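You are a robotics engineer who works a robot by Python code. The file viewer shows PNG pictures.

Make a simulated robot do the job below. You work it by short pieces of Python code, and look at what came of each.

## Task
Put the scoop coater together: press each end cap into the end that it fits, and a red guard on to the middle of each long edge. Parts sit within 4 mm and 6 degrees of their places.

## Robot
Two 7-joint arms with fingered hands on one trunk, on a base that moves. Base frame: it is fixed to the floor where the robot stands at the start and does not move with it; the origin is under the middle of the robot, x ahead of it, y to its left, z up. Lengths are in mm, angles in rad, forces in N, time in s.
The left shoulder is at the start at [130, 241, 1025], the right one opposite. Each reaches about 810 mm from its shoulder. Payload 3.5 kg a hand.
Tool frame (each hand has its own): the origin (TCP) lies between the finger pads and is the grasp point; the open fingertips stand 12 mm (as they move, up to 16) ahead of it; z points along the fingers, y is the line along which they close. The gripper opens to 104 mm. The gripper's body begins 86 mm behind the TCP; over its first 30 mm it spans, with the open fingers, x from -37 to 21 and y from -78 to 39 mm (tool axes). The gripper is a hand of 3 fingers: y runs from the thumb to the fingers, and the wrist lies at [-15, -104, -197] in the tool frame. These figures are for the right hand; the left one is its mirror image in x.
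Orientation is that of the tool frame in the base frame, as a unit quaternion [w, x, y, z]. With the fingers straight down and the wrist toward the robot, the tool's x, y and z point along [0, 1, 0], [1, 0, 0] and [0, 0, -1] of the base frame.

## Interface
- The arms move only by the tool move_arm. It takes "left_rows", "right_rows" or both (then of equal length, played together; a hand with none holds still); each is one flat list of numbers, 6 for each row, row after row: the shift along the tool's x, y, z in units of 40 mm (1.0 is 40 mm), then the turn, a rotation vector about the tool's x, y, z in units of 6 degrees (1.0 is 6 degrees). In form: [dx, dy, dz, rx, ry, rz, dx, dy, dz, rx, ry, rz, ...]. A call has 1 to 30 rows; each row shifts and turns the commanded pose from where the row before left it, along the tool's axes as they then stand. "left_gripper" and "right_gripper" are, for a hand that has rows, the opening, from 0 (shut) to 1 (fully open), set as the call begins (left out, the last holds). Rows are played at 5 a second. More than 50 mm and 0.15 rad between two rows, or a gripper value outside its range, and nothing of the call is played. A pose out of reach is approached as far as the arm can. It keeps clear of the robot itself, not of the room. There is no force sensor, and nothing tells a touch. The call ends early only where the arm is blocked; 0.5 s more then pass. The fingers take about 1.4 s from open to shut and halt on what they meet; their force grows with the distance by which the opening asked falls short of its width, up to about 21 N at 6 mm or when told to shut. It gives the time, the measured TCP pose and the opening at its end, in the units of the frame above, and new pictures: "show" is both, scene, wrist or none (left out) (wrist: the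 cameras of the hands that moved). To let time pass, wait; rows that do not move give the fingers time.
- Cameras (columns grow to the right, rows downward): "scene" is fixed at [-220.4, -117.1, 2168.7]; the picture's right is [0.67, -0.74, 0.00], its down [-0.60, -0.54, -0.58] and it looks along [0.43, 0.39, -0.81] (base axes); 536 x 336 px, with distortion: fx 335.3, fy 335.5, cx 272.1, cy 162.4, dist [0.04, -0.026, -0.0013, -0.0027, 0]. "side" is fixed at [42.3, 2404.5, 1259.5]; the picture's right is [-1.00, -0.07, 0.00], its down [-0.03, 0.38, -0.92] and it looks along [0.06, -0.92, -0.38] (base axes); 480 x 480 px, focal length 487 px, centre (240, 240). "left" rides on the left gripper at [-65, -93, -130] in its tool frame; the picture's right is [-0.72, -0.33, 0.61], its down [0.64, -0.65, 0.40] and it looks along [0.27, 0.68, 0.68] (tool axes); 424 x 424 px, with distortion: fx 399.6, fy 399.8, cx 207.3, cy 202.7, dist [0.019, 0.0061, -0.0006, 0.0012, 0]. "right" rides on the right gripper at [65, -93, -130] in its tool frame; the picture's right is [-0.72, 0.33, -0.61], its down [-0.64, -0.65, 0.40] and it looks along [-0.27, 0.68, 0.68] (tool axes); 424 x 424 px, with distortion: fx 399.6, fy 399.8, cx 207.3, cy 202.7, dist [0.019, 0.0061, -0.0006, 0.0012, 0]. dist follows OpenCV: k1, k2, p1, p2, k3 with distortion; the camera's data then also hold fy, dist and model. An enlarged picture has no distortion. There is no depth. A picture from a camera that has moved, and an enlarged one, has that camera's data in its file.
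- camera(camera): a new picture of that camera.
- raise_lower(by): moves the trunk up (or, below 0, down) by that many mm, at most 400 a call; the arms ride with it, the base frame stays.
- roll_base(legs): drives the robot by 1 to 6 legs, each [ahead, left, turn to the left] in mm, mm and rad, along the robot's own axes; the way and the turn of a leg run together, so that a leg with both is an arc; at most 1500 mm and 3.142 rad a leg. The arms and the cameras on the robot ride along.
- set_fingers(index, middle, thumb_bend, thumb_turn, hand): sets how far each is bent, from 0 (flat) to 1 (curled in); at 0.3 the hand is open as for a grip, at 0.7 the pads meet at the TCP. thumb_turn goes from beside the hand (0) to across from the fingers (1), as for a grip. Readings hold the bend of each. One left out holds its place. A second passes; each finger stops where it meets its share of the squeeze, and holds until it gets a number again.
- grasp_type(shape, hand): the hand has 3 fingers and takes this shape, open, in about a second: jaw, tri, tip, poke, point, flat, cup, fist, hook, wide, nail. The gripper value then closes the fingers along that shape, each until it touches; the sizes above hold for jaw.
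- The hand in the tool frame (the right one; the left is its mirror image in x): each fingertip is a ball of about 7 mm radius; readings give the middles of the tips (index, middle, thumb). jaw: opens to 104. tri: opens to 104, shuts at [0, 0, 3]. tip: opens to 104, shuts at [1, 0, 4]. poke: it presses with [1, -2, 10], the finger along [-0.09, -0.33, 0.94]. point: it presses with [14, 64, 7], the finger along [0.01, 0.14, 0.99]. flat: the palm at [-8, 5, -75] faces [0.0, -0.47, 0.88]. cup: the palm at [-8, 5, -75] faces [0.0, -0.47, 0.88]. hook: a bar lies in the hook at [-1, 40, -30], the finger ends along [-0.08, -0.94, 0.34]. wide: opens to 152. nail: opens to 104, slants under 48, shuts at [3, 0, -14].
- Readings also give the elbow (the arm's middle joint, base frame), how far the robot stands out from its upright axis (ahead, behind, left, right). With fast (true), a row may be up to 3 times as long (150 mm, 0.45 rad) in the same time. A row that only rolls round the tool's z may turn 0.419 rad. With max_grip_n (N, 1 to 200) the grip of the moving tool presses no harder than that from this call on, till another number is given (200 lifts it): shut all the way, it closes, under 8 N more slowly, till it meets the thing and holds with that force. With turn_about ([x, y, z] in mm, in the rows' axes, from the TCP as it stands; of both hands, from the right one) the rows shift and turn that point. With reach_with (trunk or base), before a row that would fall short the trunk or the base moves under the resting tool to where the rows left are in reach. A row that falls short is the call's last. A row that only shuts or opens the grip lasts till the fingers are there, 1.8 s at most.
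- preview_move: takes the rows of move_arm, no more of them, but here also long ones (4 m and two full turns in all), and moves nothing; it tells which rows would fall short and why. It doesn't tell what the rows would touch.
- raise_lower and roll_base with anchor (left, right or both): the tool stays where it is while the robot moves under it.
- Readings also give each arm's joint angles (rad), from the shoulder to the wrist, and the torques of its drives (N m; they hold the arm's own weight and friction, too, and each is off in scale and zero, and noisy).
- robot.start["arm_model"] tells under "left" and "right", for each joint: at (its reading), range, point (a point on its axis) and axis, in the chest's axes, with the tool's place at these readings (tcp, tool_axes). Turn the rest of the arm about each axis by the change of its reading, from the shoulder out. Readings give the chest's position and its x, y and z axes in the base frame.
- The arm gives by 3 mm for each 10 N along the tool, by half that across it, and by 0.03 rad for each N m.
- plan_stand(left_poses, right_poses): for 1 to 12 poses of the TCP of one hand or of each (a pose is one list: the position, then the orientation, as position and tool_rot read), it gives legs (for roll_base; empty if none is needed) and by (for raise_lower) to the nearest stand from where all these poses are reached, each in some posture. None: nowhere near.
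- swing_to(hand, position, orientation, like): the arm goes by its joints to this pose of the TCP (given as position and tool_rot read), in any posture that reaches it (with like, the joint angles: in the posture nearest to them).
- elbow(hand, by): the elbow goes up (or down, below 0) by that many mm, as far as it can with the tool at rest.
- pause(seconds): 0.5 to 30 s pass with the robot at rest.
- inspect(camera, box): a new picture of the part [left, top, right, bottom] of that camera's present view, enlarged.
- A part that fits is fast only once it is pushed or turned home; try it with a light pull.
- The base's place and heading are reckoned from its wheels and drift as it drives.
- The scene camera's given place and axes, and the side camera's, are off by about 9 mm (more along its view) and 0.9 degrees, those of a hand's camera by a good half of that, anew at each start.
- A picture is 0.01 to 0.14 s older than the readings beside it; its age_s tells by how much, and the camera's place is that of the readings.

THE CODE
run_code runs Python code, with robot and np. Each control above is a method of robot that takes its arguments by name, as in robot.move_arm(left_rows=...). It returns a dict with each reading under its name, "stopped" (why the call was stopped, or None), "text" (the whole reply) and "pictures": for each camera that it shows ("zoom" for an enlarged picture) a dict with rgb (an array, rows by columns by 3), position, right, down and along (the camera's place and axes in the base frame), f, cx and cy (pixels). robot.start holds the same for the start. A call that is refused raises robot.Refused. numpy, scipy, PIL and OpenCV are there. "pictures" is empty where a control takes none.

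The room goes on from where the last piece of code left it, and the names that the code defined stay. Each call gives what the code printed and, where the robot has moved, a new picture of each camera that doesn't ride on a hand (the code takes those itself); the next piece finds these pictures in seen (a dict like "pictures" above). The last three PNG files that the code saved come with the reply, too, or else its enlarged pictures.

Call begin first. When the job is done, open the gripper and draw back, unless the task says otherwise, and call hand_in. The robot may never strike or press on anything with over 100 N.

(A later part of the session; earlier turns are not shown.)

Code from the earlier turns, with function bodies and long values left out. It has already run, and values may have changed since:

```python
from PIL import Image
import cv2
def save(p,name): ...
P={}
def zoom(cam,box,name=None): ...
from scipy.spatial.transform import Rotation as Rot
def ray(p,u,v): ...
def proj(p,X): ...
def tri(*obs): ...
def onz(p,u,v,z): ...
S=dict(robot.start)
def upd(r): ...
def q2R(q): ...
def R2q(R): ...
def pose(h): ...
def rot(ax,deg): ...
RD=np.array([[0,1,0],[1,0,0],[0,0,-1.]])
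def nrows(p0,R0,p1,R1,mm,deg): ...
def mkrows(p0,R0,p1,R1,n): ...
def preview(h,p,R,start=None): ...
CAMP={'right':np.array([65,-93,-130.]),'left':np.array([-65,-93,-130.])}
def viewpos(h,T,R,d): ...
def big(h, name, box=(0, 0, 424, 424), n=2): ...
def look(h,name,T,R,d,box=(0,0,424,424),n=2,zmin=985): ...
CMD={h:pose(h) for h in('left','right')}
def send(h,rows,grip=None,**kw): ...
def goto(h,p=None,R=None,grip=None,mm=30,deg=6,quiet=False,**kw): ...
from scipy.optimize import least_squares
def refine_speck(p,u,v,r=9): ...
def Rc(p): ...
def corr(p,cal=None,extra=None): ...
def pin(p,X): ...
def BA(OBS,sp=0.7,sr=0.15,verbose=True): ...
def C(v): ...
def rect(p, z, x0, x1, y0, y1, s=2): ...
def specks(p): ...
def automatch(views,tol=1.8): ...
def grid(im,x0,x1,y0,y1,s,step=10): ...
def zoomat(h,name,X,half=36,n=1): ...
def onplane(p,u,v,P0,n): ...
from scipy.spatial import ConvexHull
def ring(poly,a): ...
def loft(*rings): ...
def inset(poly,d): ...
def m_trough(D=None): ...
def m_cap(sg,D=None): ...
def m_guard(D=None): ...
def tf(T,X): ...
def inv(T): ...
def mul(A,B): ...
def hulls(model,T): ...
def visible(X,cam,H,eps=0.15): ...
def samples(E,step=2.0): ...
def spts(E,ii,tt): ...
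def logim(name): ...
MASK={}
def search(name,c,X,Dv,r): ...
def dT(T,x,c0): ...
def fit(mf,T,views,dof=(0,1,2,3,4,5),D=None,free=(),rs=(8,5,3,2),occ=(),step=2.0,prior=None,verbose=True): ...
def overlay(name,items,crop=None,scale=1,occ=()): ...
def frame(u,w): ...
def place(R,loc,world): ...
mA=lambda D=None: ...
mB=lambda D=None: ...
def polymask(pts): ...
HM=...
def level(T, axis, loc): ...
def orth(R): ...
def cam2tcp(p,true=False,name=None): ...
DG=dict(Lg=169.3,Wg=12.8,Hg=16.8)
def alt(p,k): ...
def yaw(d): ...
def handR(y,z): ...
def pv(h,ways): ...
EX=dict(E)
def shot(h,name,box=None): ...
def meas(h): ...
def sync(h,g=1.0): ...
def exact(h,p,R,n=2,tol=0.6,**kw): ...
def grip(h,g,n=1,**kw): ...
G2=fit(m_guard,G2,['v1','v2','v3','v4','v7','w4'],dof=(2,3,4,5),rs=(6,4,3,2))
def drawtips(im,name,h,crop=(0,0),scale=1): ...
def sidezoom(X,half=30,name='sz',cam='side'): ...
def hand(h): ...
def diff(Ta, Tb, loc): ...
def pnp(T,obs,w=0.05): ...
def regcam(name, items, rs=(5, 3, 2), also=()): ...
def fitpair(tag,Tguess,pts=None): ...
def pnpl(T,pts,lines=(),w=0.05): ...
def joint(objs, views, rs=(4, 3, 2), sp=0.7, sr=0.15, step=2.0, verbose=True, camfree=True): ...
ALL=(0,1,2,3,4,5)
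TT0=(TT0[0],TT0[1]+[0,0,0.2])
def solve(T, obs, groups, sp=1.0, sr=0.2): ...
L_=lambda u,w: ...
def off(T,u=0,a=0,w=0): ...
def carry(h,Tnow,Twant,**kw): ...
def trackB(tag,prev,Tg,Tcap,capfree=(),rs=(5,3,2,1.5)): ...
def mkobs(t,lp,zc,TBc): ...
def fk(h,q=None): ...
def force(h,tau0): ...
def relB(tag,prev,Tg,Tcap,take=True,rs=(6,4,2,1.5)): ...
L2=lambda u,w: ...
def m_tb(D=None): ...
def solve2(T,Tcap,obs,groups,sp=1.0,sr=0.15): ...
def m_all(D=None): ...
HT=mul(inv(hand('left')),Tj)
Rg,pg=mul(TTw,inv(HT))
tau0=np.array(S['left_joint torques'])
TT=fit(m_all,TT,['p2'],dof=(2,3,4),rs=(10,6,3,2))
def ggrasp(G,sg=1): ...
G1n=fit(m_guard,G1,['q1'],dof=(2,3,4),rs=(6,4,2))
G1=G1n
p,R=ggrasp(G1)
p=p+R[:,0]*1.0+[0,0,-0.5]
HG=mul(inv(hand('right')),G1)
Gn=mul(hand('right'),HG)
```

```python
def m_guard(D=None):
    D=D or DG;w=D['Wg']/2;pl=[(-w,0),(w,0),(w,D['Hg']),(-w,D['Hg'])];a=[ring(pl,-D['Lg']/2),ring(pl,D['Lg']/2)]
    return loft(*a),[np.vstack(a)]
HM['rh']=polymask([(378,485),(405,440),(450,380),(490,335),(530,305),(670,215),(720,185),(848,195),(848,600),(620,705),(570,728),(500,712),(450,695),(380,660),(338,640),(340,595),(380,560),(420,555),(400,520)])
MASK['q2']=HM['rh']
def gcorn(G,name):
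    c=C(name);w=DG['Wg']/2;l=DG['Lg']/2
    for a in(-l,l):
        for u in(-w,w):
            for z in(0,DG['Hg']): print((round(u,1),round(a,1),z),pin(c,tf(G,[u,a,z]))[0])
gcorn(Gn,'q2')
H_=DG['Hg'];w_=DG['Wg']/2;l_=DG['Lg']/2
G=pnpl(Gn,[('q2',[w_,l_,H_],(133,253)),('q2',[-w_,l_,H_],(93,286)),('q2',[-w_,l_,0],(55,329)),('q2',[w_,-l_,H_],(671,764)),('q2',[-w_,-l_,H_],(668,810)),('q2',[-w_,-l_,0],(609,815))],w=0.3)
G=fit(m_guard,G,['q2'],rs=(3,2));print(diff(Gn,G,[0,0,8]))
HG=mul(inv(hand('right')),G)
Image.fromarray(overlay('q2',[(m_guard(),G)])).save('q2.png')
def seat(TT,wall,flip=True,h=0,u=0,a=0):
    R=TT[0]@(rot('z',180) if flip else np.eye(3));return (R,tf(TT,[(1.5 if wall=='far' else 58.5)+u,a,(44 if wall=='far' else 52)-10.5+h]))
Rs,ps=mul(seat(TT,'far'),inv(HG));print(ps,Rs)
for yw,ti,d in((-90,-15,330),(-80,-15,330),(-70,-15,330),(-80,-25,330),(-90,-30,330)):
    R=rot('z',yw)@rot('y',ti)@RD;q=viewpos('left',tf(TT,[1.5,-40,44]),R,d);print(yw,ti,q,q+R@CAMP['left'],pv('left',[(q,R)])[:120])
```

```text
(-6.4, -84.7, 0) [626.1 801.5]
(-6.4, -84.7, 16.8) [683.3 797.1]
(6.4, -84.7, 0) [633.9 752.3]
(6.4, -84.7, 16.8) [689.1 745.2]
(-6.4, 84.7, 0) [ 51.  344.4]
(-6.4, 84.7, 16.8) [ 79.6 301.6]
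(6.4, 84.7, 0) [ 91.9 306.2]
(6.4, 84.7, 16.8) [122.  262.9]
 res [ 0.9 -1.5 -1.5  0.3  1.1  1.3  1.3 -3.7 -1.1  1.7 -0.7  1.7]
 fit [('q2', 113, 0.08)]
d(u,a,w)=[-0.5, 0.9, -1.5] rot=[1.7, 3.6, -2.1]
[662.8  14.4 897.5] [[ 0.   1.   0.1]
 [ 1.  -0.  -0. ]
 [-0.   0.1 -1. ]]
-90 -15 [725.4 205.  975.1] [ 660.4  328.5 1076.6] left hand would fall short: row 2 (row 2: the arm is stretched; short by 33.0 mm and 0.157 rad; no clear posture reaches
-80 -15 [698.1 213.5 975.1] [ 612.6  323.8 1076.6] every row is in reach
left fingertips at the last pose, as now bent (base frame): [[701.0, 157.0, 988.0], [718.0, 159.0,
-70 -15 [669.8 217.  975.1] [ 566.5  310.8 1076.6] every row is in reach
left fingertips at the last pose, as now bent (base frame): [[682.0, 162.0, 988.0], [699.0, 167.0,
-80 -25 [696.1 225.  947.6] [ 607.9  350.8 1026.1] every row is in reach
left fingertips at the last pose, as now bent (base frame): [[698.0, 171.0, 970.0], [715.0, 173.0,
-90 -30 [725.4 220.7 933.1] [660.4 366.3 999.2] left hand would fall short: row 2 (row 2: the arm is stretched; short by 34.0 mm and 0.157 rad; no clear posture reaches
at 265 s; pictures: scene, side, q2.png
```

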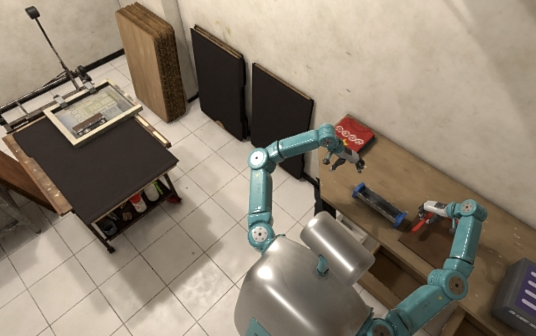

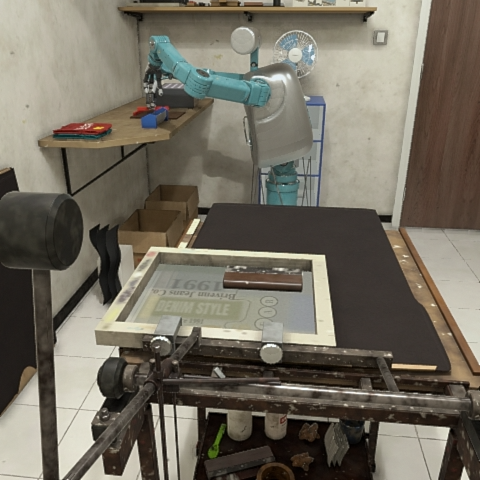

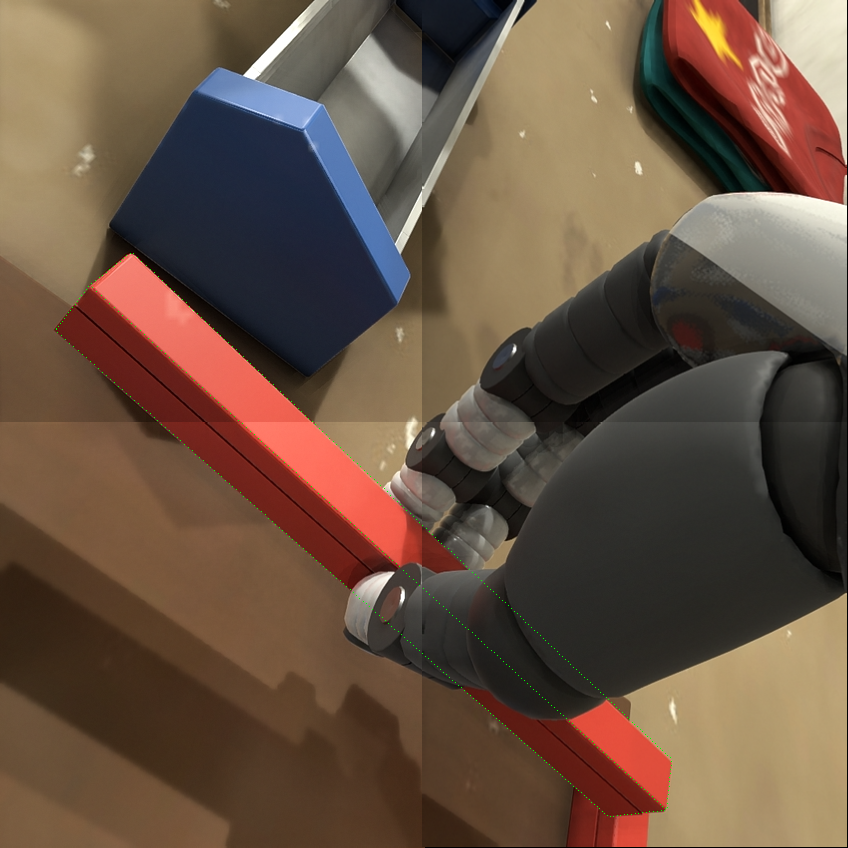

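```python
p0,R0=CMD['right'];goto('right',p0+[0,0,80],R0,mm=15)
RL=rot('z',-80)@rot('y',-15)@RD;pL=viewpos('left',tf(TT,[1.5,-40,50]),RL,335)
goto('left',pL+[0,0,20],RL);goto('left',pL,RL)
goto('right',ps+[0,0,85],Rs,mm=20,deg=5)
exact('right',ps+[0,0,27],Rs,mm=12);upd(robot.pause(seconds=0.5))
big('right','r1r');MASK['r1r']=HM['rh'];Gn=mul(hand('right'),HG)
zoomat('left','r1l',tf(TT,[1.5,-30,55]),70,2)
for i,v in enumerate(['r1r','r1l']): Image.fromarray(overlay(v,[(m_guard(),Gn),(m_all(),TT)])).save('o%d.png'%i)
```

```text
right at [ 685.3 -166.7  982.3] err [-0.5 -0.1 -0.5] rot [ 0.1 -0.1 -0.2] w 8.7 j [2.07, 0.24, -1.12, 0.42, 1.8, -1.7, -1.14]
t: 268.8
left_position: [692.1, 217.2, 1005.2]
left_tool_rot: [0.123, 0.988, 0.097, 0.011]
left_grip_width: 104.0
left_shape: jaw
left_bend: [0.3, 0.3, 0.3, 0.97]
left_fingertips: [[-5.5, 58.0, 2.8], [11.6, 59.6, 4.6], [-0.7, -58.9, 2.7]]
left_joint angles: [2.066, 0.372, -1.108, 0.353, 2.011, -1.681, -1.22]
left_joint torques: [14.71, -0.28, 2.38, 2.24, 0.65, 0.28, 0.11]
left_elbow: [414.5, 326.0
left at [ 692.1  217.2 1005.2] err [-5.2 -0.4  1.3] rot [0.8 0.3 1.2] w 104.0 j [2.07, 0.37, -1.11, 0.35, 2.01, -1.68, -1.22]
left at [696.5 216.8 985.1] err [-0.8 -0.8  1.2] rot [-0.3 -0.1  0.1] w 104.0 j [2.03, 0.36, -1.09, 0.31, 2.01, -1.68, -1.29]
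right at [661.1  14.6 983.3] err [-1.7  0.2  0.8] rot [ 0.3 -0.2  0.3] w 8.3 j [2.18, 0.09, -1.49, 1.25, 1.16, -1.5, 1.14]
right exact err [-0.8 -0.   1.5] [-0.1, 0.15, -0.31] w 8.4 j [2.09, 0.11, -1.57, 1.32, 1.09, -1.44, 1.24]
at 276 s; pictures: scene, side, r1l.png, o0.png, o1.png
```

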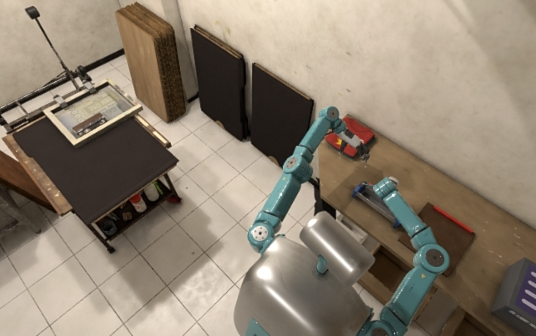

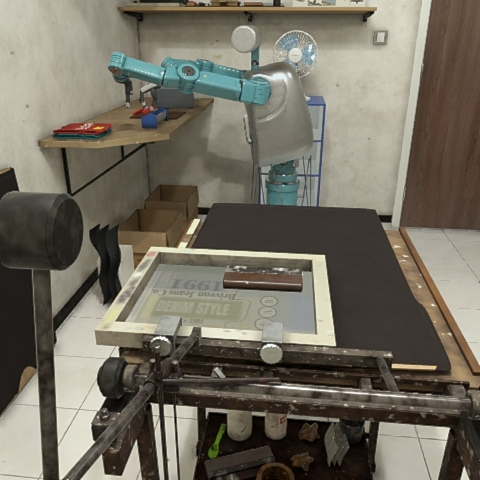

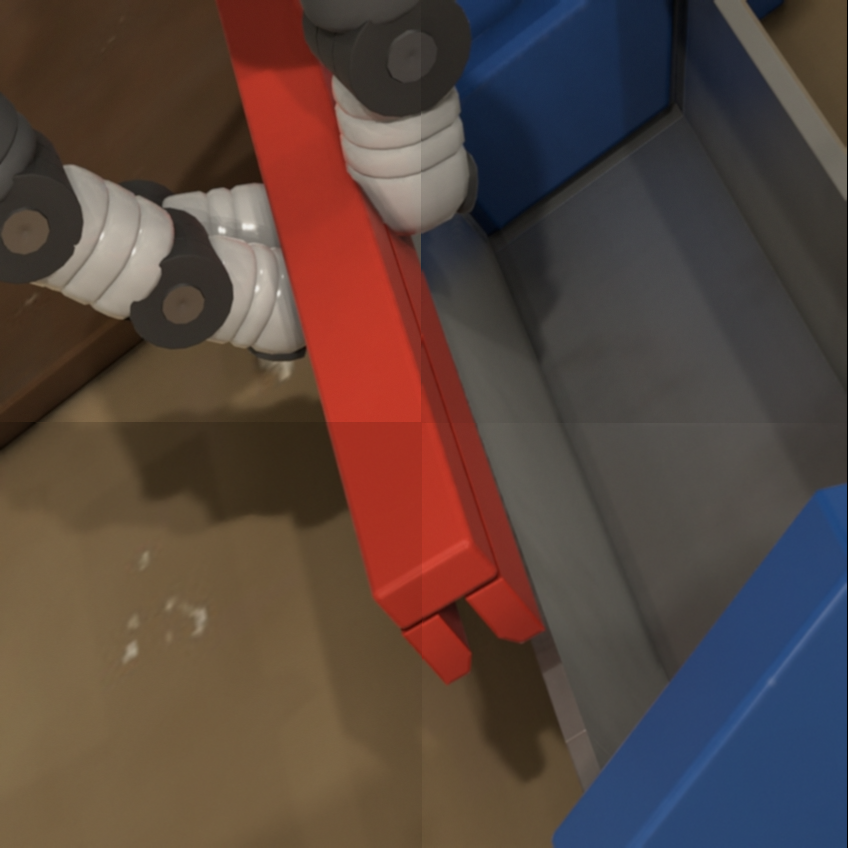

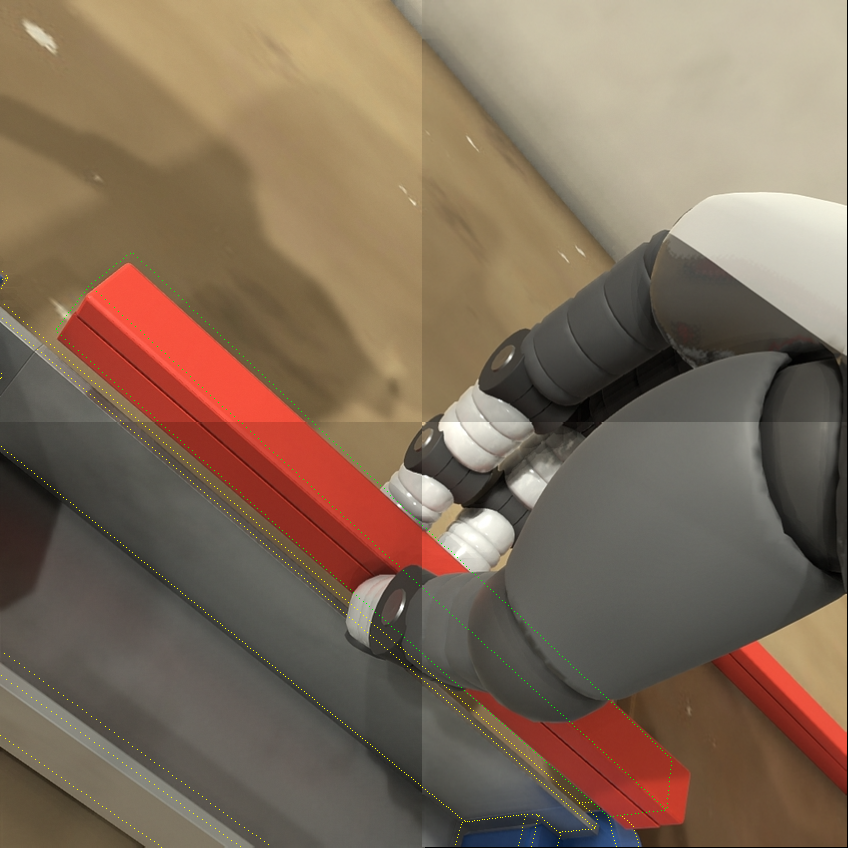

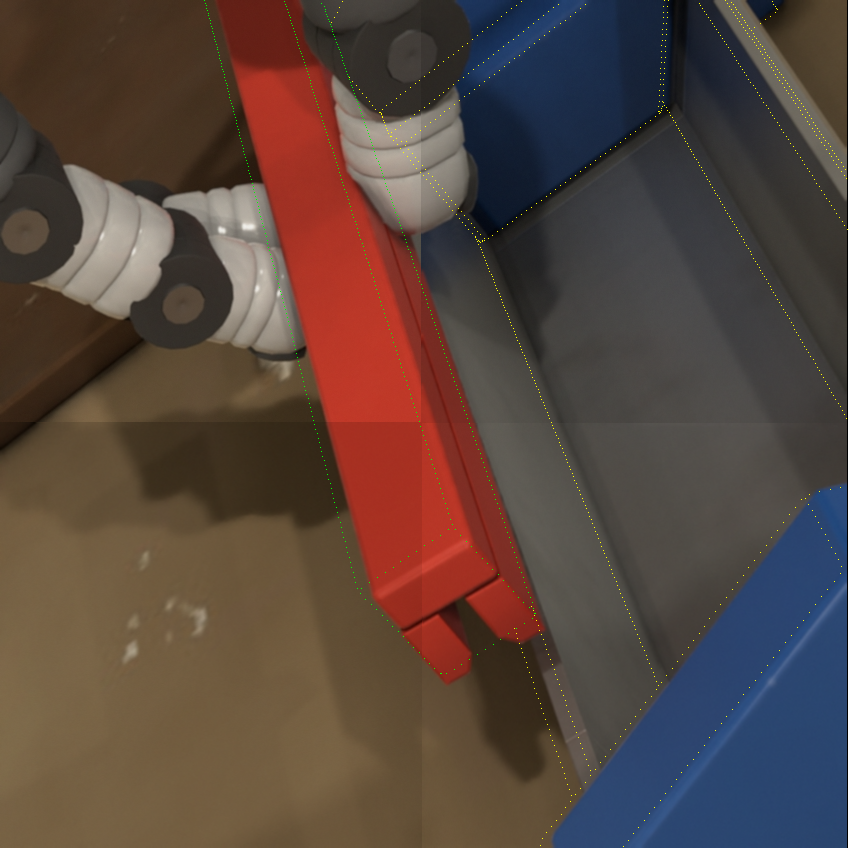

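```python
DG.update(sw=2.0,sc=1.5,sh=10.5,ch=1.8)
def m_guard2(D=None):
    D=D or DG;w=D['Wg']/2;s,c,h,ch,H,l=D['sw'],D['sc'],D['sh'],D['ch'],D['Hg'],D['Lg']/2
    pl=[(-w,0),(-s-c,0),(-s,ch),(-s,h),(s,h),(s,ch),(s+c,0),(w,0),(w,H),(-w,H)];E=loft(ring(pl,-l),ring(pl,l))
    E+=[(np.array([u,-l,h]),np.array([u,l,h])) for u in(-w,w)]
    leg=lambda g:[(g*w,0),(g*(s+c),0),(g*s,ch),(g*s,h),(g*w,h)]
    return E,[np.vstack([ring(p,-l),ring(p,l)]) for p in(leg(1),leg(-1),[(-w,h),(w,h),(w,H),(-w,H)])]
def redness(name):
    im=cv2.GaussianBlur(P[name]['rgb'].astype(np.float32),(0,0),0.8);return (im[...,0]-im[...,1])/(im[...,0]+im[...,1]+10)
def coarse(name,M,T,R=22,occ=()):
    c=C(name);X,Dv=spts(M[0],*samples(M[0],1.5));X=tf(T,X);Dv=Dv@T[0].T;ok=visible(X,c['position'],hulls(M,T)+list(occ));uv=pin(c,X);t=pin(c,X+Dv*1e-3)-uv;t/=np.linalg.norm(t,axis=1)[:,None];n=np.c_[-t[:,1],t[:,0]]
    ok&=(uv.min(1)>R+2)&(uv.max(1)<848-R-2)
    if name in MASK: ui=np.clip(uv.round().astype(int),0,847);ok&=~MASK[name][ui[:,1],ui[:,0]]
    im=cv2.GaussianBlur(logim(name),(0,0),1.2);gx=cv2.Sobel(im,-1,1,0)/8;gy=cv2.Sobel(im,-1,0,1)/8;gx[:,416:428]=0;gy[416:428]=0
    ui=uv[ok].round().astype(int);n=n[ok];best=(-1,0,0)
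    for du in range(-R,R+1):
        for dv in range(-R,R+1):
            s=np.minimum(np.linalg.norm(gx[ui[:,1]+dv,ui[:,0]+du]*n[:,:1]+gy[ui[:,1]+dv,ui[:,0]+du]*n[:,1:],axis=1),0.35).mean()
            if s>best[0]: best=(s,du,dv)
    d=np.median((X[ok]-c['position'])@c['along']);e=EX.get(name,np.zeros(6)).copy();e[3]-=best[1]*d/c['f'];e[4]-=best[2]*d/c['f'];EX[name]=e
    print(' coarse',name,np.round(best,2).tolist())
def fitsil(G,views,rs=(6,3,1.5),occ=()):
    w=DG['Wg']/2;l=DG['Lg']/2;H=DG['Hg'];V=np.array([[u,a,z] for u in(-w,w) for a in(-l,l) for z in(0,H)]);RED={v:redness(v) for v in views}
    for r in rs:
        data=[]
        for v in views:
            c=C(v);uv=pin(c,tf(G,V));hv=ConvexHull(uv).vertices;ctr=uv.mean(0)
            for i,j in zip(hv,np.roll(hv,-1)):
                m=int(np.linalg.norm(V[i]-V[j])/1.5);tt=(np.arange(m)+0.5)/m;X=V[i]+(V[j]-V[i])*tt[:,None]
                if V[i][2]==0 and V[j][2]==0 and V[i][1]==V[j][1]: X=X[np.abs(X[:,0])>4]
                Xw=tf(G,X);q=pin(c,Xw);t=uv[j]-uv[i];t/=np.linalg.norm(t);n=np.array([-t[1],t[0]]);n*=np.sign(n@(uv[i]-ctr))
                sc=np.linalg.norm(Xw-c['position'],axis=1)/c['f'];rp=r/sc.mean();s=np.arange(-rp,rp,0.5)
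                qq=(q[:,None]+n*s[None,:,None]).astype(np.float32);pr=cv2.remap(RED[v],qq[...,0],qq[...,1],cv2.INTER_LINEAR)
                g=pr[:,:-4]-pr[:,4:];k=g.argmax(1);jj=np.arange(len(k));ok=(g[jj,k]>0.08)&(pr[jj,np.maximum(k-2,0)]>0.3)&(q.min(1)>5)&(q.max(1)<843)
                if len(occ): ok&=visible(Xw,c['position'],list(occ))
                qf=q+n*s[k+2][:,None]
                if v in MASK:
                    for z in(q,qf): ui=np.clip(z.round().astype(int),0,847);ok&=~MASK[v][ui[:,1],ui[:,0]]
                if ok.sum(): data.append((c,X[ok],qf[ok],n,sc[ok],3 if V[i][1]==V[j][1] else 1))
        c0=tf(G,[0,0,8]);f=lambda x:np.concatenate([((pin(c,tf(dT(G,np.r_[x[:3]/100,x[3:]],c0),X))-q)@n)*sc*np.sqrt(k) for c,X,q,n,sc,k in data]+[x*[.05,.05,.05,.05,.05,.05]])
        s=least_squares(f,np.zeros(6),loss='cauchy',f_scale=0.1*r+0.1);G=dT(G,np.r_[s.x[:3]/100,s.x[3:]],c0)
    print(' sil',len(s.fun),np.median(np.abs(s.fun)).round(2));return G
def redmask(name): return cv2.dilate((redness(name)>0.33).astype(np.uint8),np.ones((9,9),np.uint8))>0
def gdiff(Sx,G):
    D=mul(inv(Sx),G);l=DG['Lg']/2
    return 'ends(u,a,w): %s %s rot %s'%((tf(D,[0,l,0])-[0,l,0]).round(1).tolist(),(tf(D,[0,-l,0])-[0,-l,0]).round(1).tolist(),np.degrees(Rot.from_matrix(D[0]).as_rotvec()).round(1).tolist())
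big('left','r1w',(212,0,424,212),2)
views=['r1r','r1l','r1w']
for v in views: coarse(v,m_all(),TT,occ=hulls(m_guard(),Gn))
o=joint({'T':dict(m=m_all,T=TT,dof=(2,3,4))},views+['p2'],rs=(4,3,2),sp=1.0);TT=o['T']['T']
G=fitsil(Gn,views);print(gdiff(seat(TT,'far'),G))
o=joint({'T':dict(m=m_all,T=TT),'G':dict(m=m_guard2,T=G,dof=ALL,D=DG,free=('Wg','Hg','sw','sc','sh','ch','Lg'))},views,rs=(3,2,1.5),step=1.0,sp=1.0);G=o['G']['T'];print({k:round(float(v),1) for k,v in o['G']['D'].items()});print(gdiff(seat(TT,'far'),G))
for i,v in enumerate(views): Image.fromarray(overlay(v,[(m_guard2(o['G']['D']),G),(m_all(),TT)])).save('o%d.png'%i)
```

```text
coarse r1r [0.24, 17.0, 22.0]
 coarse r1l [0.21, 10.0, -6.0]
 coarse r1w [0.26, 6.0, -5.0]
  [('r1r', 'T', 242, 0.03), ('r1l', 'T', 317, 0.08), ('r1w', 'T', 584, 0.08), ('p2', 'T', 680, 0.06)]
  {'r1l': ([-0.06, -0.03, -0.03], [0.6, -0.0, 1.0]), 'r1w': ([-0.05, -0.02, -0.01], [0.5, 0.2, 0.5]), 'p2': ([0.17, -0.04, 0.09], [1.5, 1.6, 1.6])}
 sil 549 0.13
ends(u,a,w): [1.1, -2.1, 24.5] [-2.5, -1.9, 31.3] rot [-2.4, -4.1, -1.1]
  [('r1r', 'T', 444, 0.03), ('r1r', 'G', 362, 0.02), ('r1l', 'T', 438, 0.05), ('r1l', 'G', 408, 0.03), ('r1w', 'T', 956, 0.08), ('r1w', 'G', 422, 0.06)]
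  {'r1r': ([0.16, 0.08, 0.05], [-1.4, 0.0, 0.6]), 'r1l': ([-0.08, -0.03, -0.03], [0.4, -0.1, 0.5]), 'r1w': ([-0.05, -0.04, 0.01], [0.4, 0.1, 0.2])}
{'Lg': 169.5, 'Wg': 12.8, 'Hg': 16.4, 'sw': 1.9, 'sc': 1.2, 'sh': 10.0, 'ch': 2.4}
ends(u,a,w): [1.0, -1.9, 24.7] [-2.5, -1.7, 31.4] rot [-2.3, -3.5, -1.1]
at 276 s; pictures: o0.png, o1.png, o2.png
```

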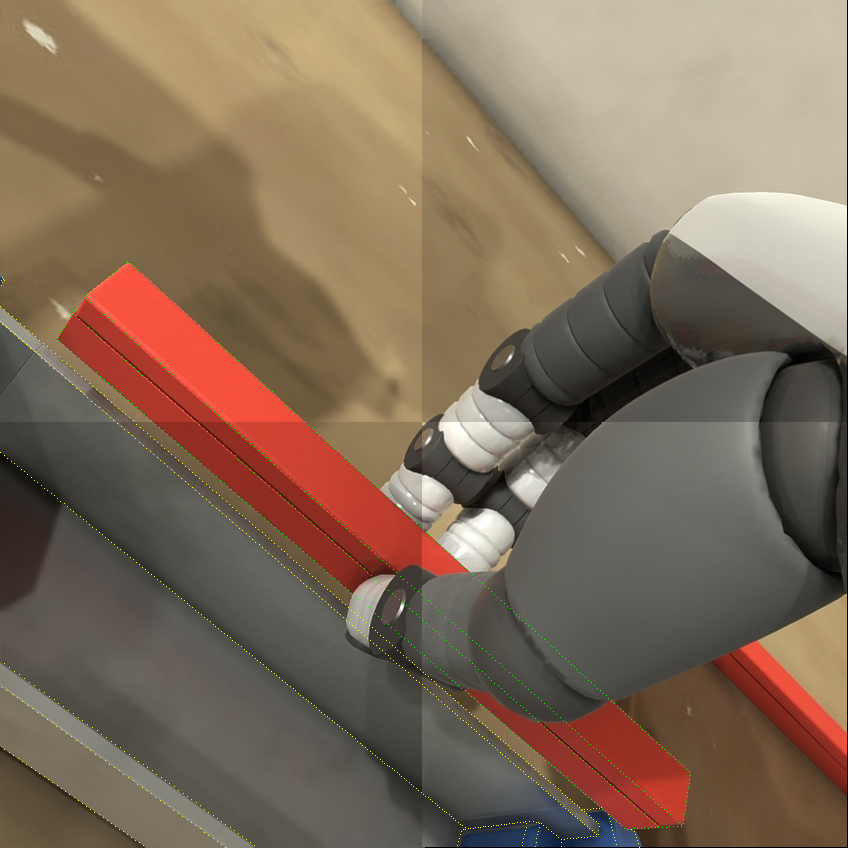

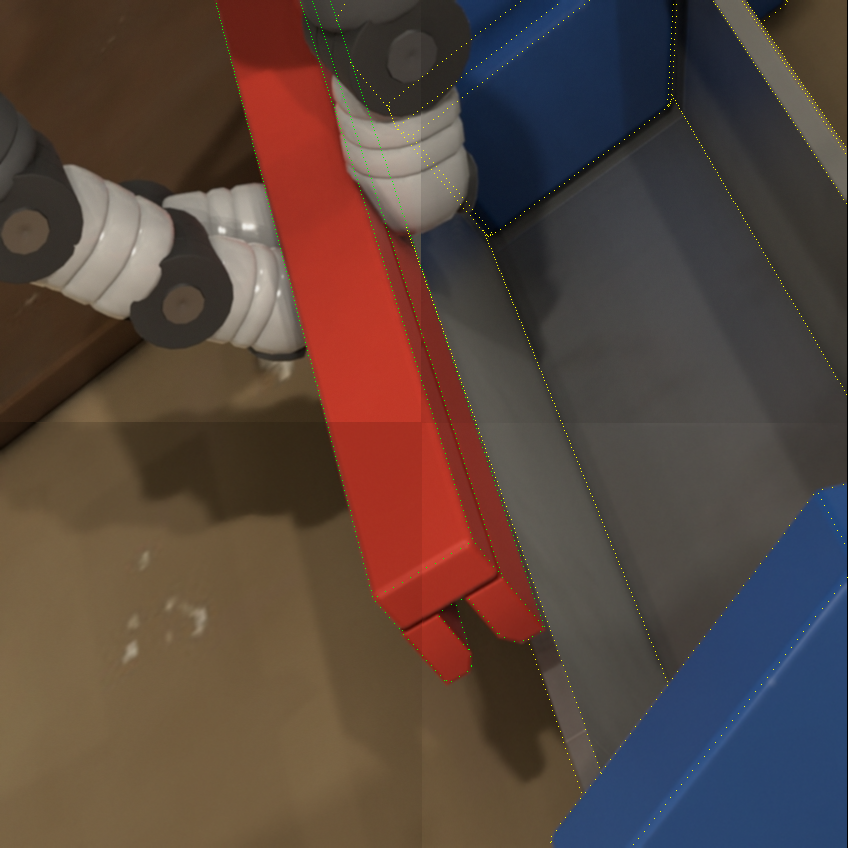

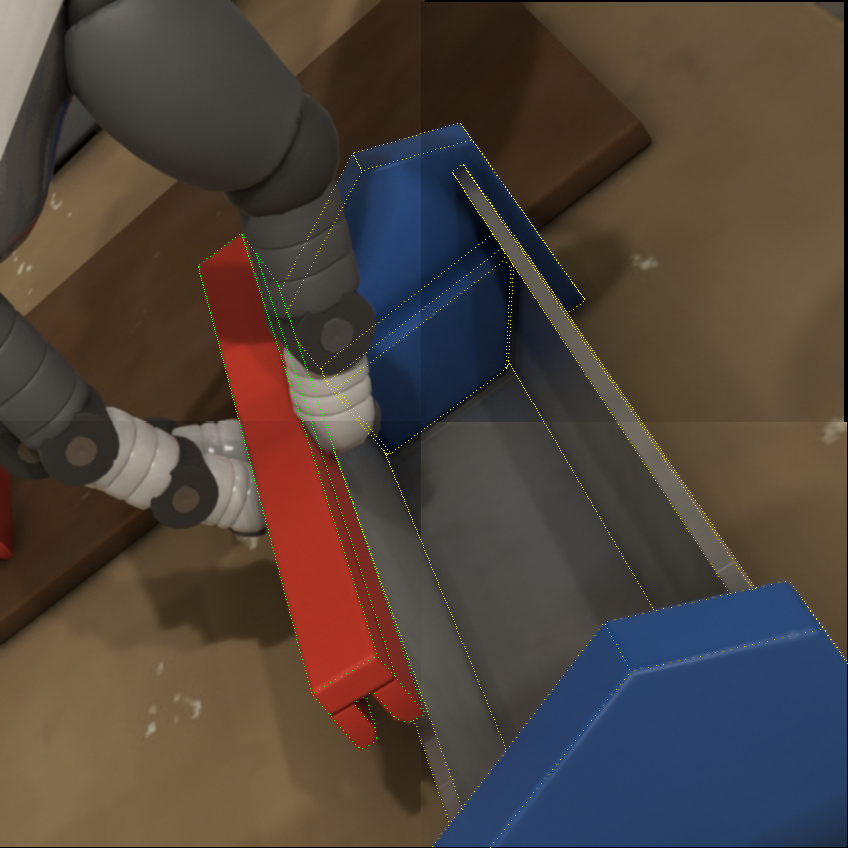

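```python
DG.update(Lg=169.6,Wg=12.8,Hg=16.4,sw=1.9,sc=1.2,sh=10.0,ch=2.4)
def seat(TT,wall,flip=True,h=0,u=0,a=0):
    R=TT[0]@(rot('z',180) if flip else np.eye(3));return (R,tf(TT,[(1.5 if wall=='far' else 58.5)+u,a,(44 if wall=='far' else 52)-10.0+h]))
def trackG(tag,prev,Gg,wall,tfree=(),show=True,extra=()):
    global TT
    upd(robot.pause(seconds=0.5))
    big('right',tag+'r');MASK[tag+'r']=HM['rh'];zoomat('left',tag+'l',tf(TT,[1.5 if wall=='far' else 58.5,-30,50]),70,2);big('left',tag+'w',(212,0,424,212),2)
    views=[tag+s for s in 'rlw']
    for s in 'rlw':
        if prev: EX[tag+s]=EX[prev+s].copy()
    keep={v:MASK.get(v) for v in views}
    for v in views: MASK[v]=redmask(v)|(keep[v] if keep[v] is not None else False)
    if not prev:
        for v in views[1:]: coarse(v,m_all(),TT)
    o=joint({'T':dict(m=m_all,T=TT,dof=tfree)},views,rs=(6,4,2),sp=1.0,verbose=False);T2=o['T']['T']
    for v in views:
        if keep[v] is None: MASK.pop(v)
        else: MASK[v]=keep[v]
    G=fitsil(Gg,views,occ=hulls(m_all(),T2));print(gdiff(seat(T2,wall),G))
    o=joint({'T':dict(m=m_all,T=T2,dof=tfree),'G':dict(m=m_guard2,T=G,dof=ALL)},views,rs=(3,2,1.5),step=1.2,sp=1.0);G=o['G']['T']
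    print('trough moved',diff(TT,o['T']['T'],[30,0,0]));TT=o['T']['T'];print('t',S['t'],gdiff(seat(TT,wall),G))
    if show:
        for i,v in enumerate(views): Image.fromarray(overlay(v,[(m_guard2(),G),(m_all(),TT)])).save('o%d.png'%i)
    return G
Gw=seat(TT,'far',h=14.5);carry('right',G,Gw,mm=4,deg=1)
G=trackG('r2','r1',Gw,'far')
```

```text
right at [662.5  17.3 910.9] err [-1.8  1.6 -0.5] rot [-0.1  0.4 -0.2] w 8.4 j [2.04, 0.11, -1.54, 1.27, 1.13, -1.4, 1.19]
 sil 560 0.1
ends(u,a,w): [-0.0, 1.6, 13.5] [-0.2, 1.6, 14.1] rot [-0.2, 0.2, -0.1]
  [('r2r', 'T', 227, 0.03), ('r2r', 'G', 319, 0.02), ('r2l', 'T', 323, 0.05), ('r2l', 'G', 363, 0.04), ('r2w', 'T', 712, 0.08), ('r2w', 'G', 339, 0.06)]
  {'r2r': ([0.12, -0.02, 0.08], [-0.5, -0.3, 1.0]), 'r2l': ([0.09, -0.07, -0.11], [0.7, 1.8, 0.4]), 'r2w': ([-0.15, 0.05, -0.06], [0.0, 0.7, -0.0])}
trough moved d(u,a,w)=[0.0, 0.0, 0.0] rot=[0.0, 0.0, 0.0]
t 278.2 ends(u,a,w): [0.1, 1.7, 13.3] [0.0, 1.7, 13.5] rot [-0.1, 0.0, -0.0]
at 278 s; pictures: scene, side, o0.png, o1.png, o2.png
```

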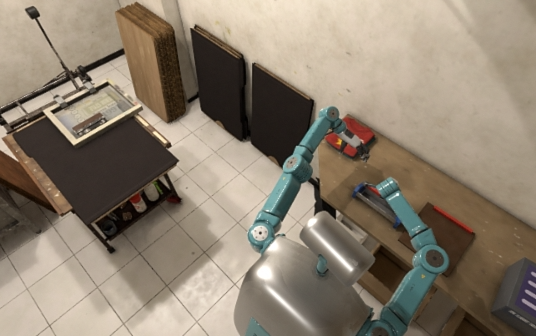

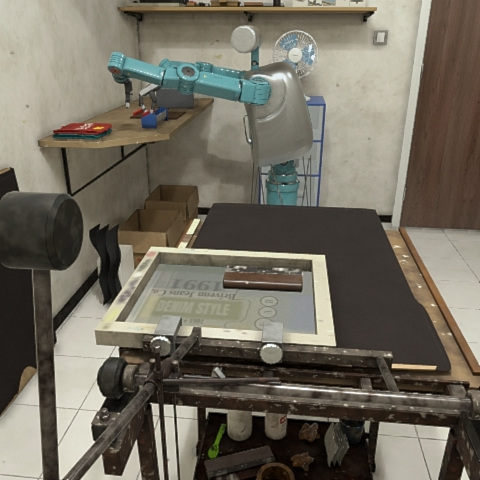

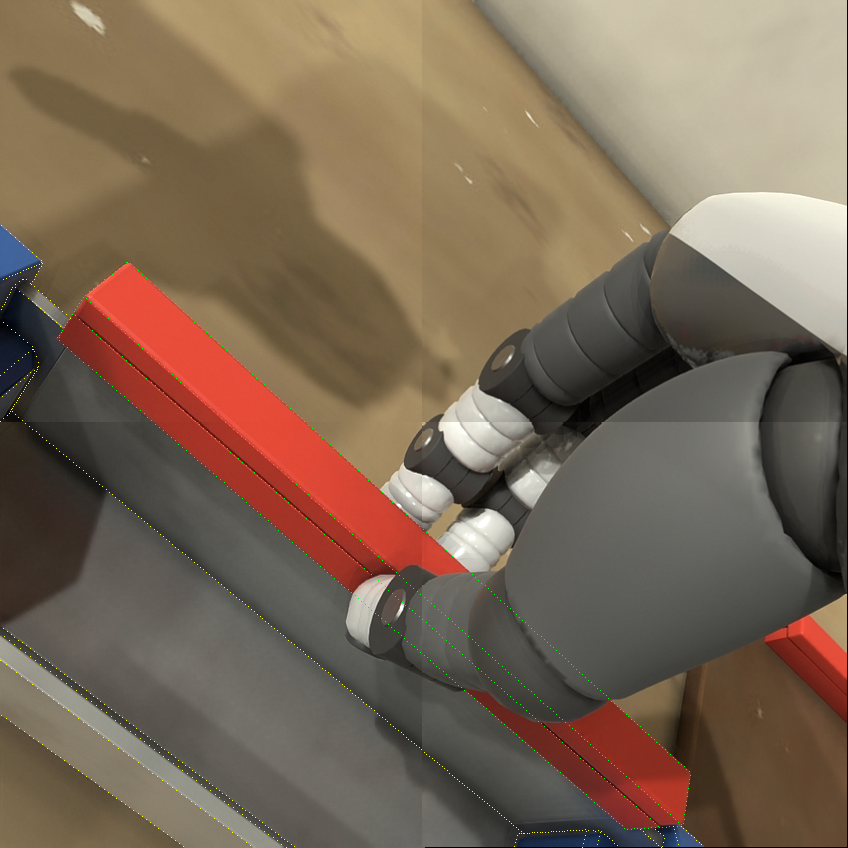

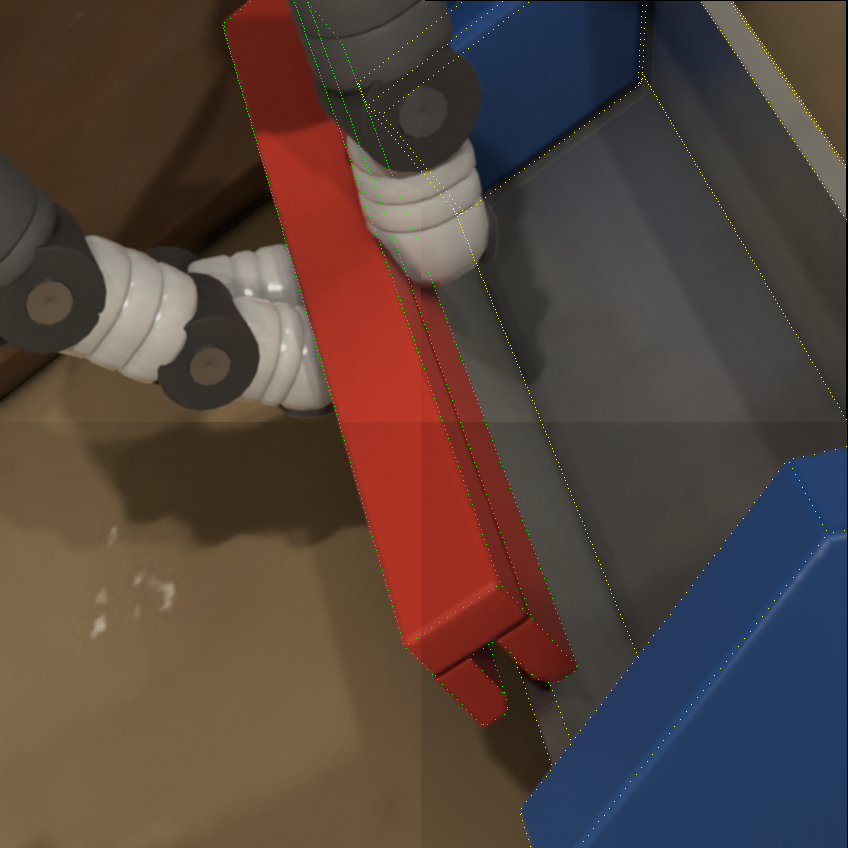

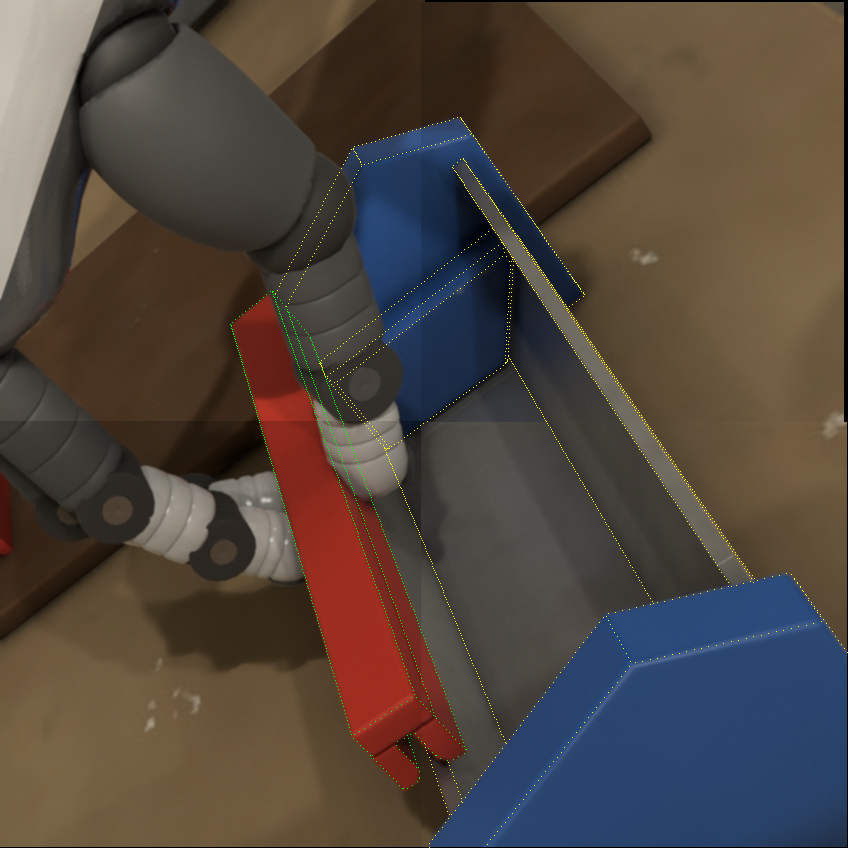

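```python
Gw=seat(TT,'far',h=11.5);carry('right',G,Gw,mm=2,deg=0.5);tau0=np.array(S['right_joint torques'])
for h in(8,5):
    G2w=seat(TT,'far',h=h);carry('right',Gw,G2w,mm=1.5);Gw=G2w;print(h,force('right',tau0))
G=trackG('r3','r2',Gw,'far',tfree=(2,3,4))
```

```text
right at [662.9  15.9 908.2] err [-1.2  1.9 -1.2] rot [-0.2  0.4 -0.3] w 8.4 j [2.04, 0.12, -1.55, 1.28, 1.12, -1.4, 1.19]
right at [662.6  15.2 905.5] err [-1.5  1.2 -0.4] rot [-0.2  0.4 -0.3] w 8.4 j [2.03, 0.12, -1.55, 1.29, 1.12, -1.39, 1.2]
8 [0.  0.1 0. ]
right at [664.   13.3 902.1] err [-0.1 -0.7 -0.8] rot [-0.2  0.4 -0.3] w 8.4 j [2.02, 0.12, -1.55, 1.29, 1.11, -1.39, 1.2]
5 [ 1.5  2.3 -1. ]
 sil 567 0.12
ends(u,a,w): [0.4, -0.5, 4.2] [0.5, -0.5, 4.5] rot [-0.1, 0.3, 0.0]
  [('r3r', 'T', 195, 0.05), ('r3r', 'G', 247, 0.03), ('r3l', 'T', 322, 0.04), ('r3l', 'G', 331, 0.04), ('r3w', 'T', 724, 0.07), ('r3w', 'G', 339, 0.07)]
  {'r3r': ([0.09, 0.01, 0.14], [-1.4, 0.9, 1.2]), 'r3l': ([0.12, -0.02, -0.13], [0.8, 1.1, 0.8]), 'r3w': ([-0.13, 0.08, -0.04], [0.3, -0.1, 0.3])}
trough moved d(u,a,w)=[0.7, 1.1, 0.0] rot=[0.0, -0.0, -0.0]
t 281.2 ends(u,a,w): [0.5, -0.4, 4.2] [0.4, -0.4, 4.5] rot [-0.1, 0.2, -0.0]
at 281 s; pictures: scene, side, o0.png, o1.png, o2.png
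```

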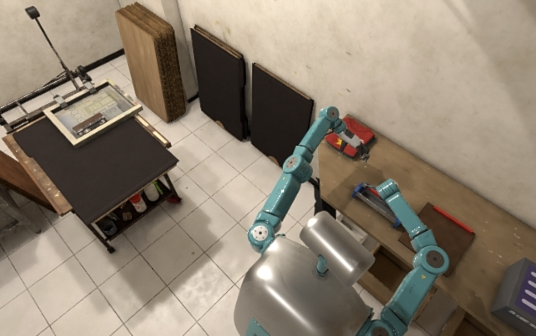

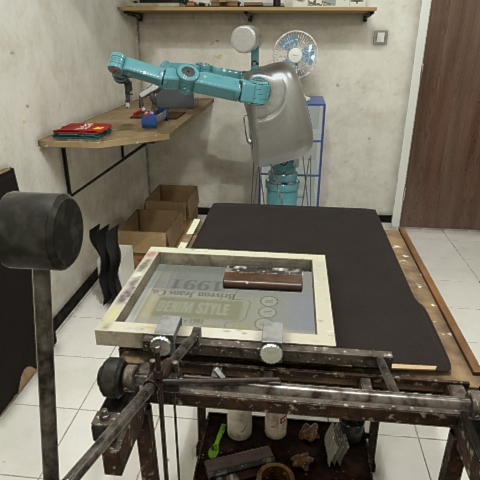

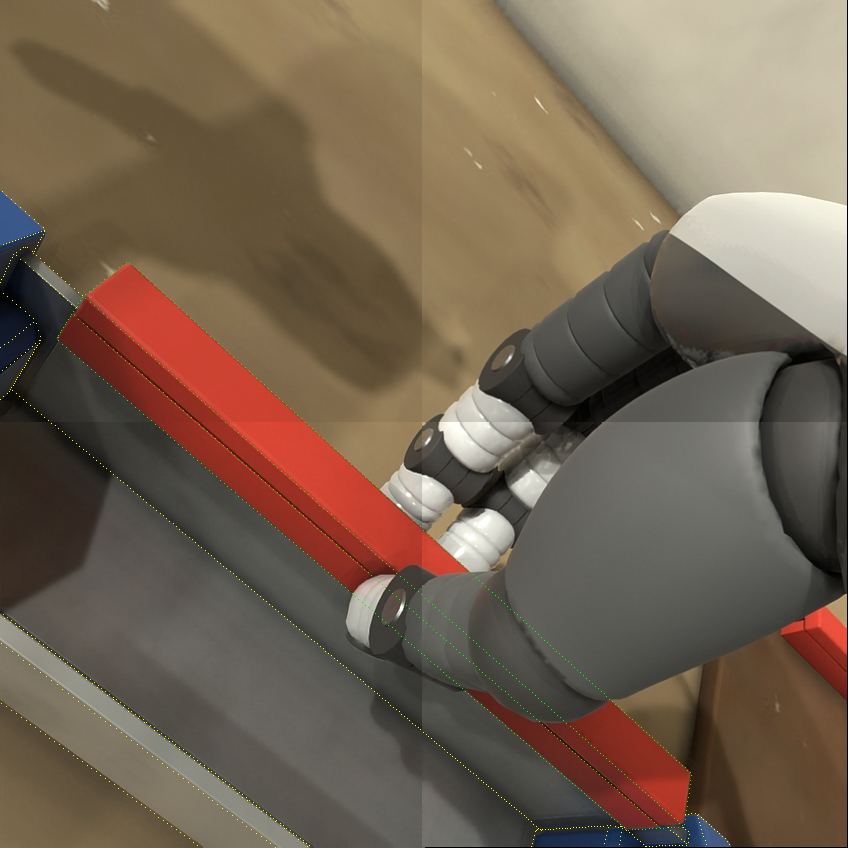

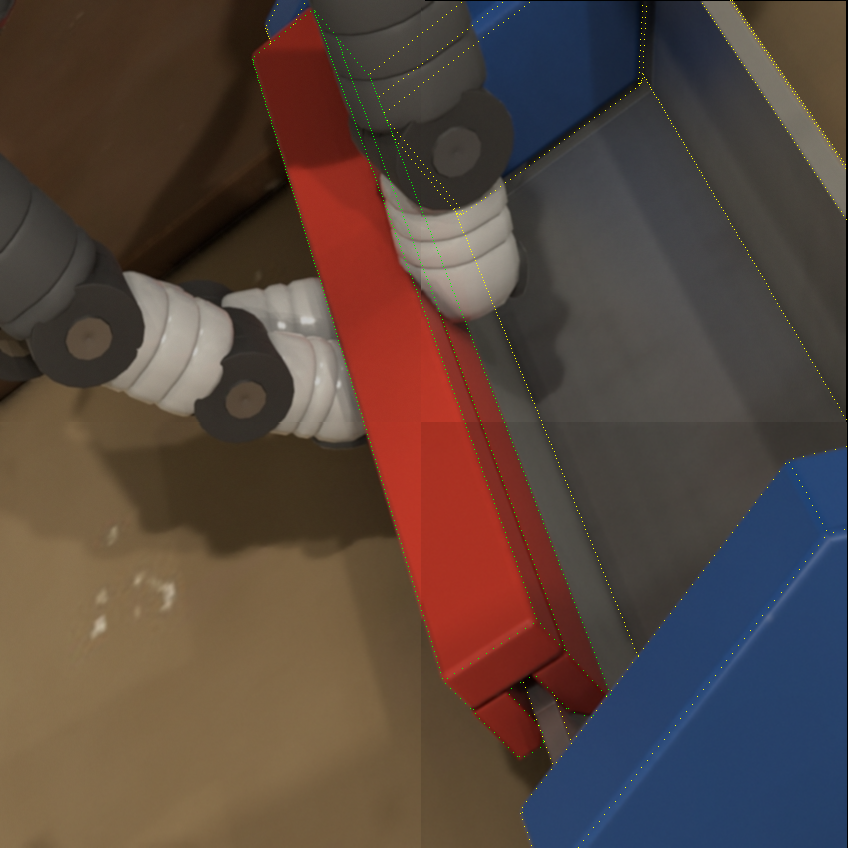

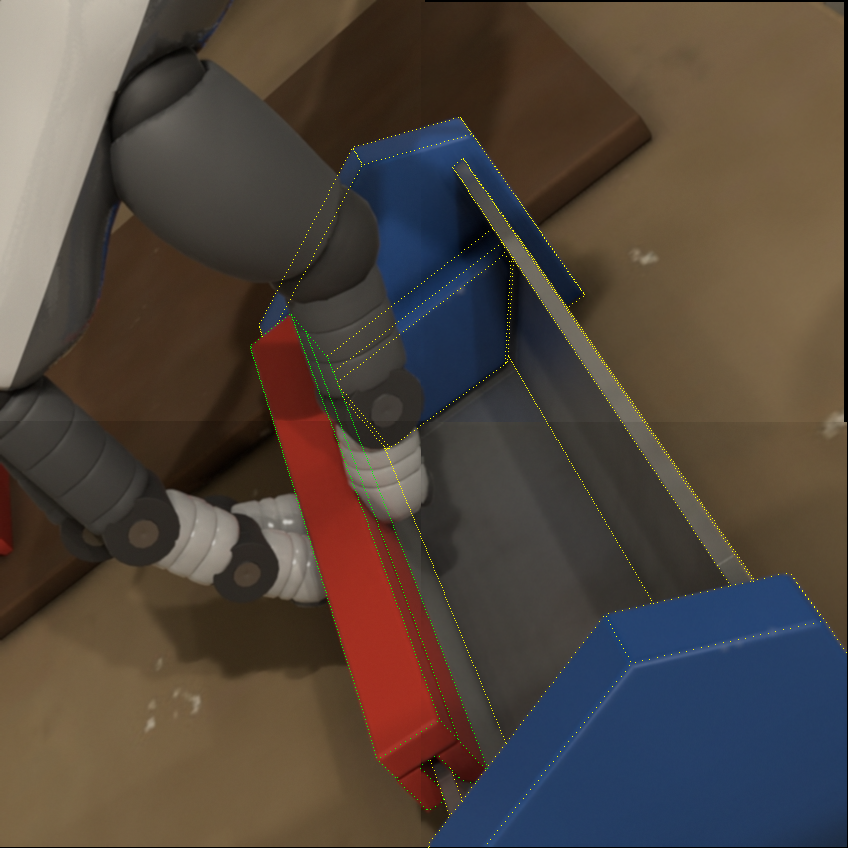

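```python
Gw=G
grip('right',0.0,max_grip_n=200)
for h in(1,-1.5,-4,-6.5):
    G2w=seat(TT,'far',h=h,u=0.3);carry('right',Gw,G2w,mm=1.5);Gw=G2w;f=force('right',tau0);print(h,f,S['right_fingertips'])
    if f[2]<-20: break
G=trackG('r4','r3',seat(TT,'far'),'far',tfree=(2,3,4))
```

```text
right w 7.4 [[6.0, 7.6, 4.5], [-10.0, 7.7, 3.4], [-1.2, -14.4, 3.4]] [0.7, 0.7, 0.65, 1.0]
right at [661.5  15.1 898.4] err [-1.9  0.7 -1.2] rot [0.1 0.2 0. ] w 7.2 j [2.02, 0.13, -1.55, 1.31, 1.1, -1.38, 1.21]
1 [ 1.2  1.2 -1.2] [[6.0, 7.6, 4.5], [-10.0, 7.7, 3.4], [-1.2, -14.4, 3.4]]
right at [662.5  15.2 896.9] err [-0.9  0.8 -0.2] rot [ 0.1  0.  -0.1] w 7.1 j [2.01, 0.13, -1.56, 1.31, 1.1, -1.38, 1.21]
-1.5 [ 0.1  0.6 -2.7] [[6.0, 7.6, 4.5], [-10.0, 7.7, 3.4], [-1.2, -14.4, 3.4]]
right at [662.5  15.1 896.7] err [-0.9  0.7  2.1] rot [ 0.  -0.1  0. ] w 7.1 j [2.01, 0.13, -1.55, 1.31, 1.09, -1.38, 1.21]
-4 [-0.6  1.  -5.1] [[6.0, 7.6, 4.5], [-10.0, 7.7, 3.4], [-0.2, -13.7, 3.2]]
right at [662.8  15.8 895.7] err [-0.6  1.4  3.6] rot [ 0.2 -0.1  0. ] w 7.2 j [2.01, 0.13, -1.55, 1.31, 1.09, -1.38, 1.21]
-6.5 [-0.3  1.  -8.3] [[6.0, 8.2, 3.6], [-10.0, 7.7, 3.4], [-1.0, -13.6, 2.8]]
 sil 528 0.11
ends(u,a,w): [-0.4, 0.5, -1.2] [0.4, 0.5, 0.6] rot [-0.6, 0.2, 0.3]
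  [('r4r', 'T', 174, 0.05), ('r4r', 'G', 225, 0.03), ('r4l', 'T', 300, 0.05), ('r4l', 'G', 380, 0.04), ('r4w', 'T', 762, 0.08), ('r4w', 'G', 340, 0.06)]
  {'r4r': ([0.2, -0.13, 0.14], [-1.0, -0.3, -0.3]), 'r4l': ([0.06, -0.03, -0.02], [0.7, 0.6, 1.2]), 'r4w': ([-0.05, 0.03, 0.07], [0.3, 0.0, 0.7])}
trough moved d(u,a,w)=[0.3, -1.0, 0.0] rot=[-0.0, 0.0, 1.0]
t 285.1 ends(u,a,w): [-0.5, 0.8, 0.1] [0.3, 0.8, 0.6] rot [-0.2, -0.3, 0.3]
at 285 s; pictures: scene, side, o0.png, o1.png, o2.png
```

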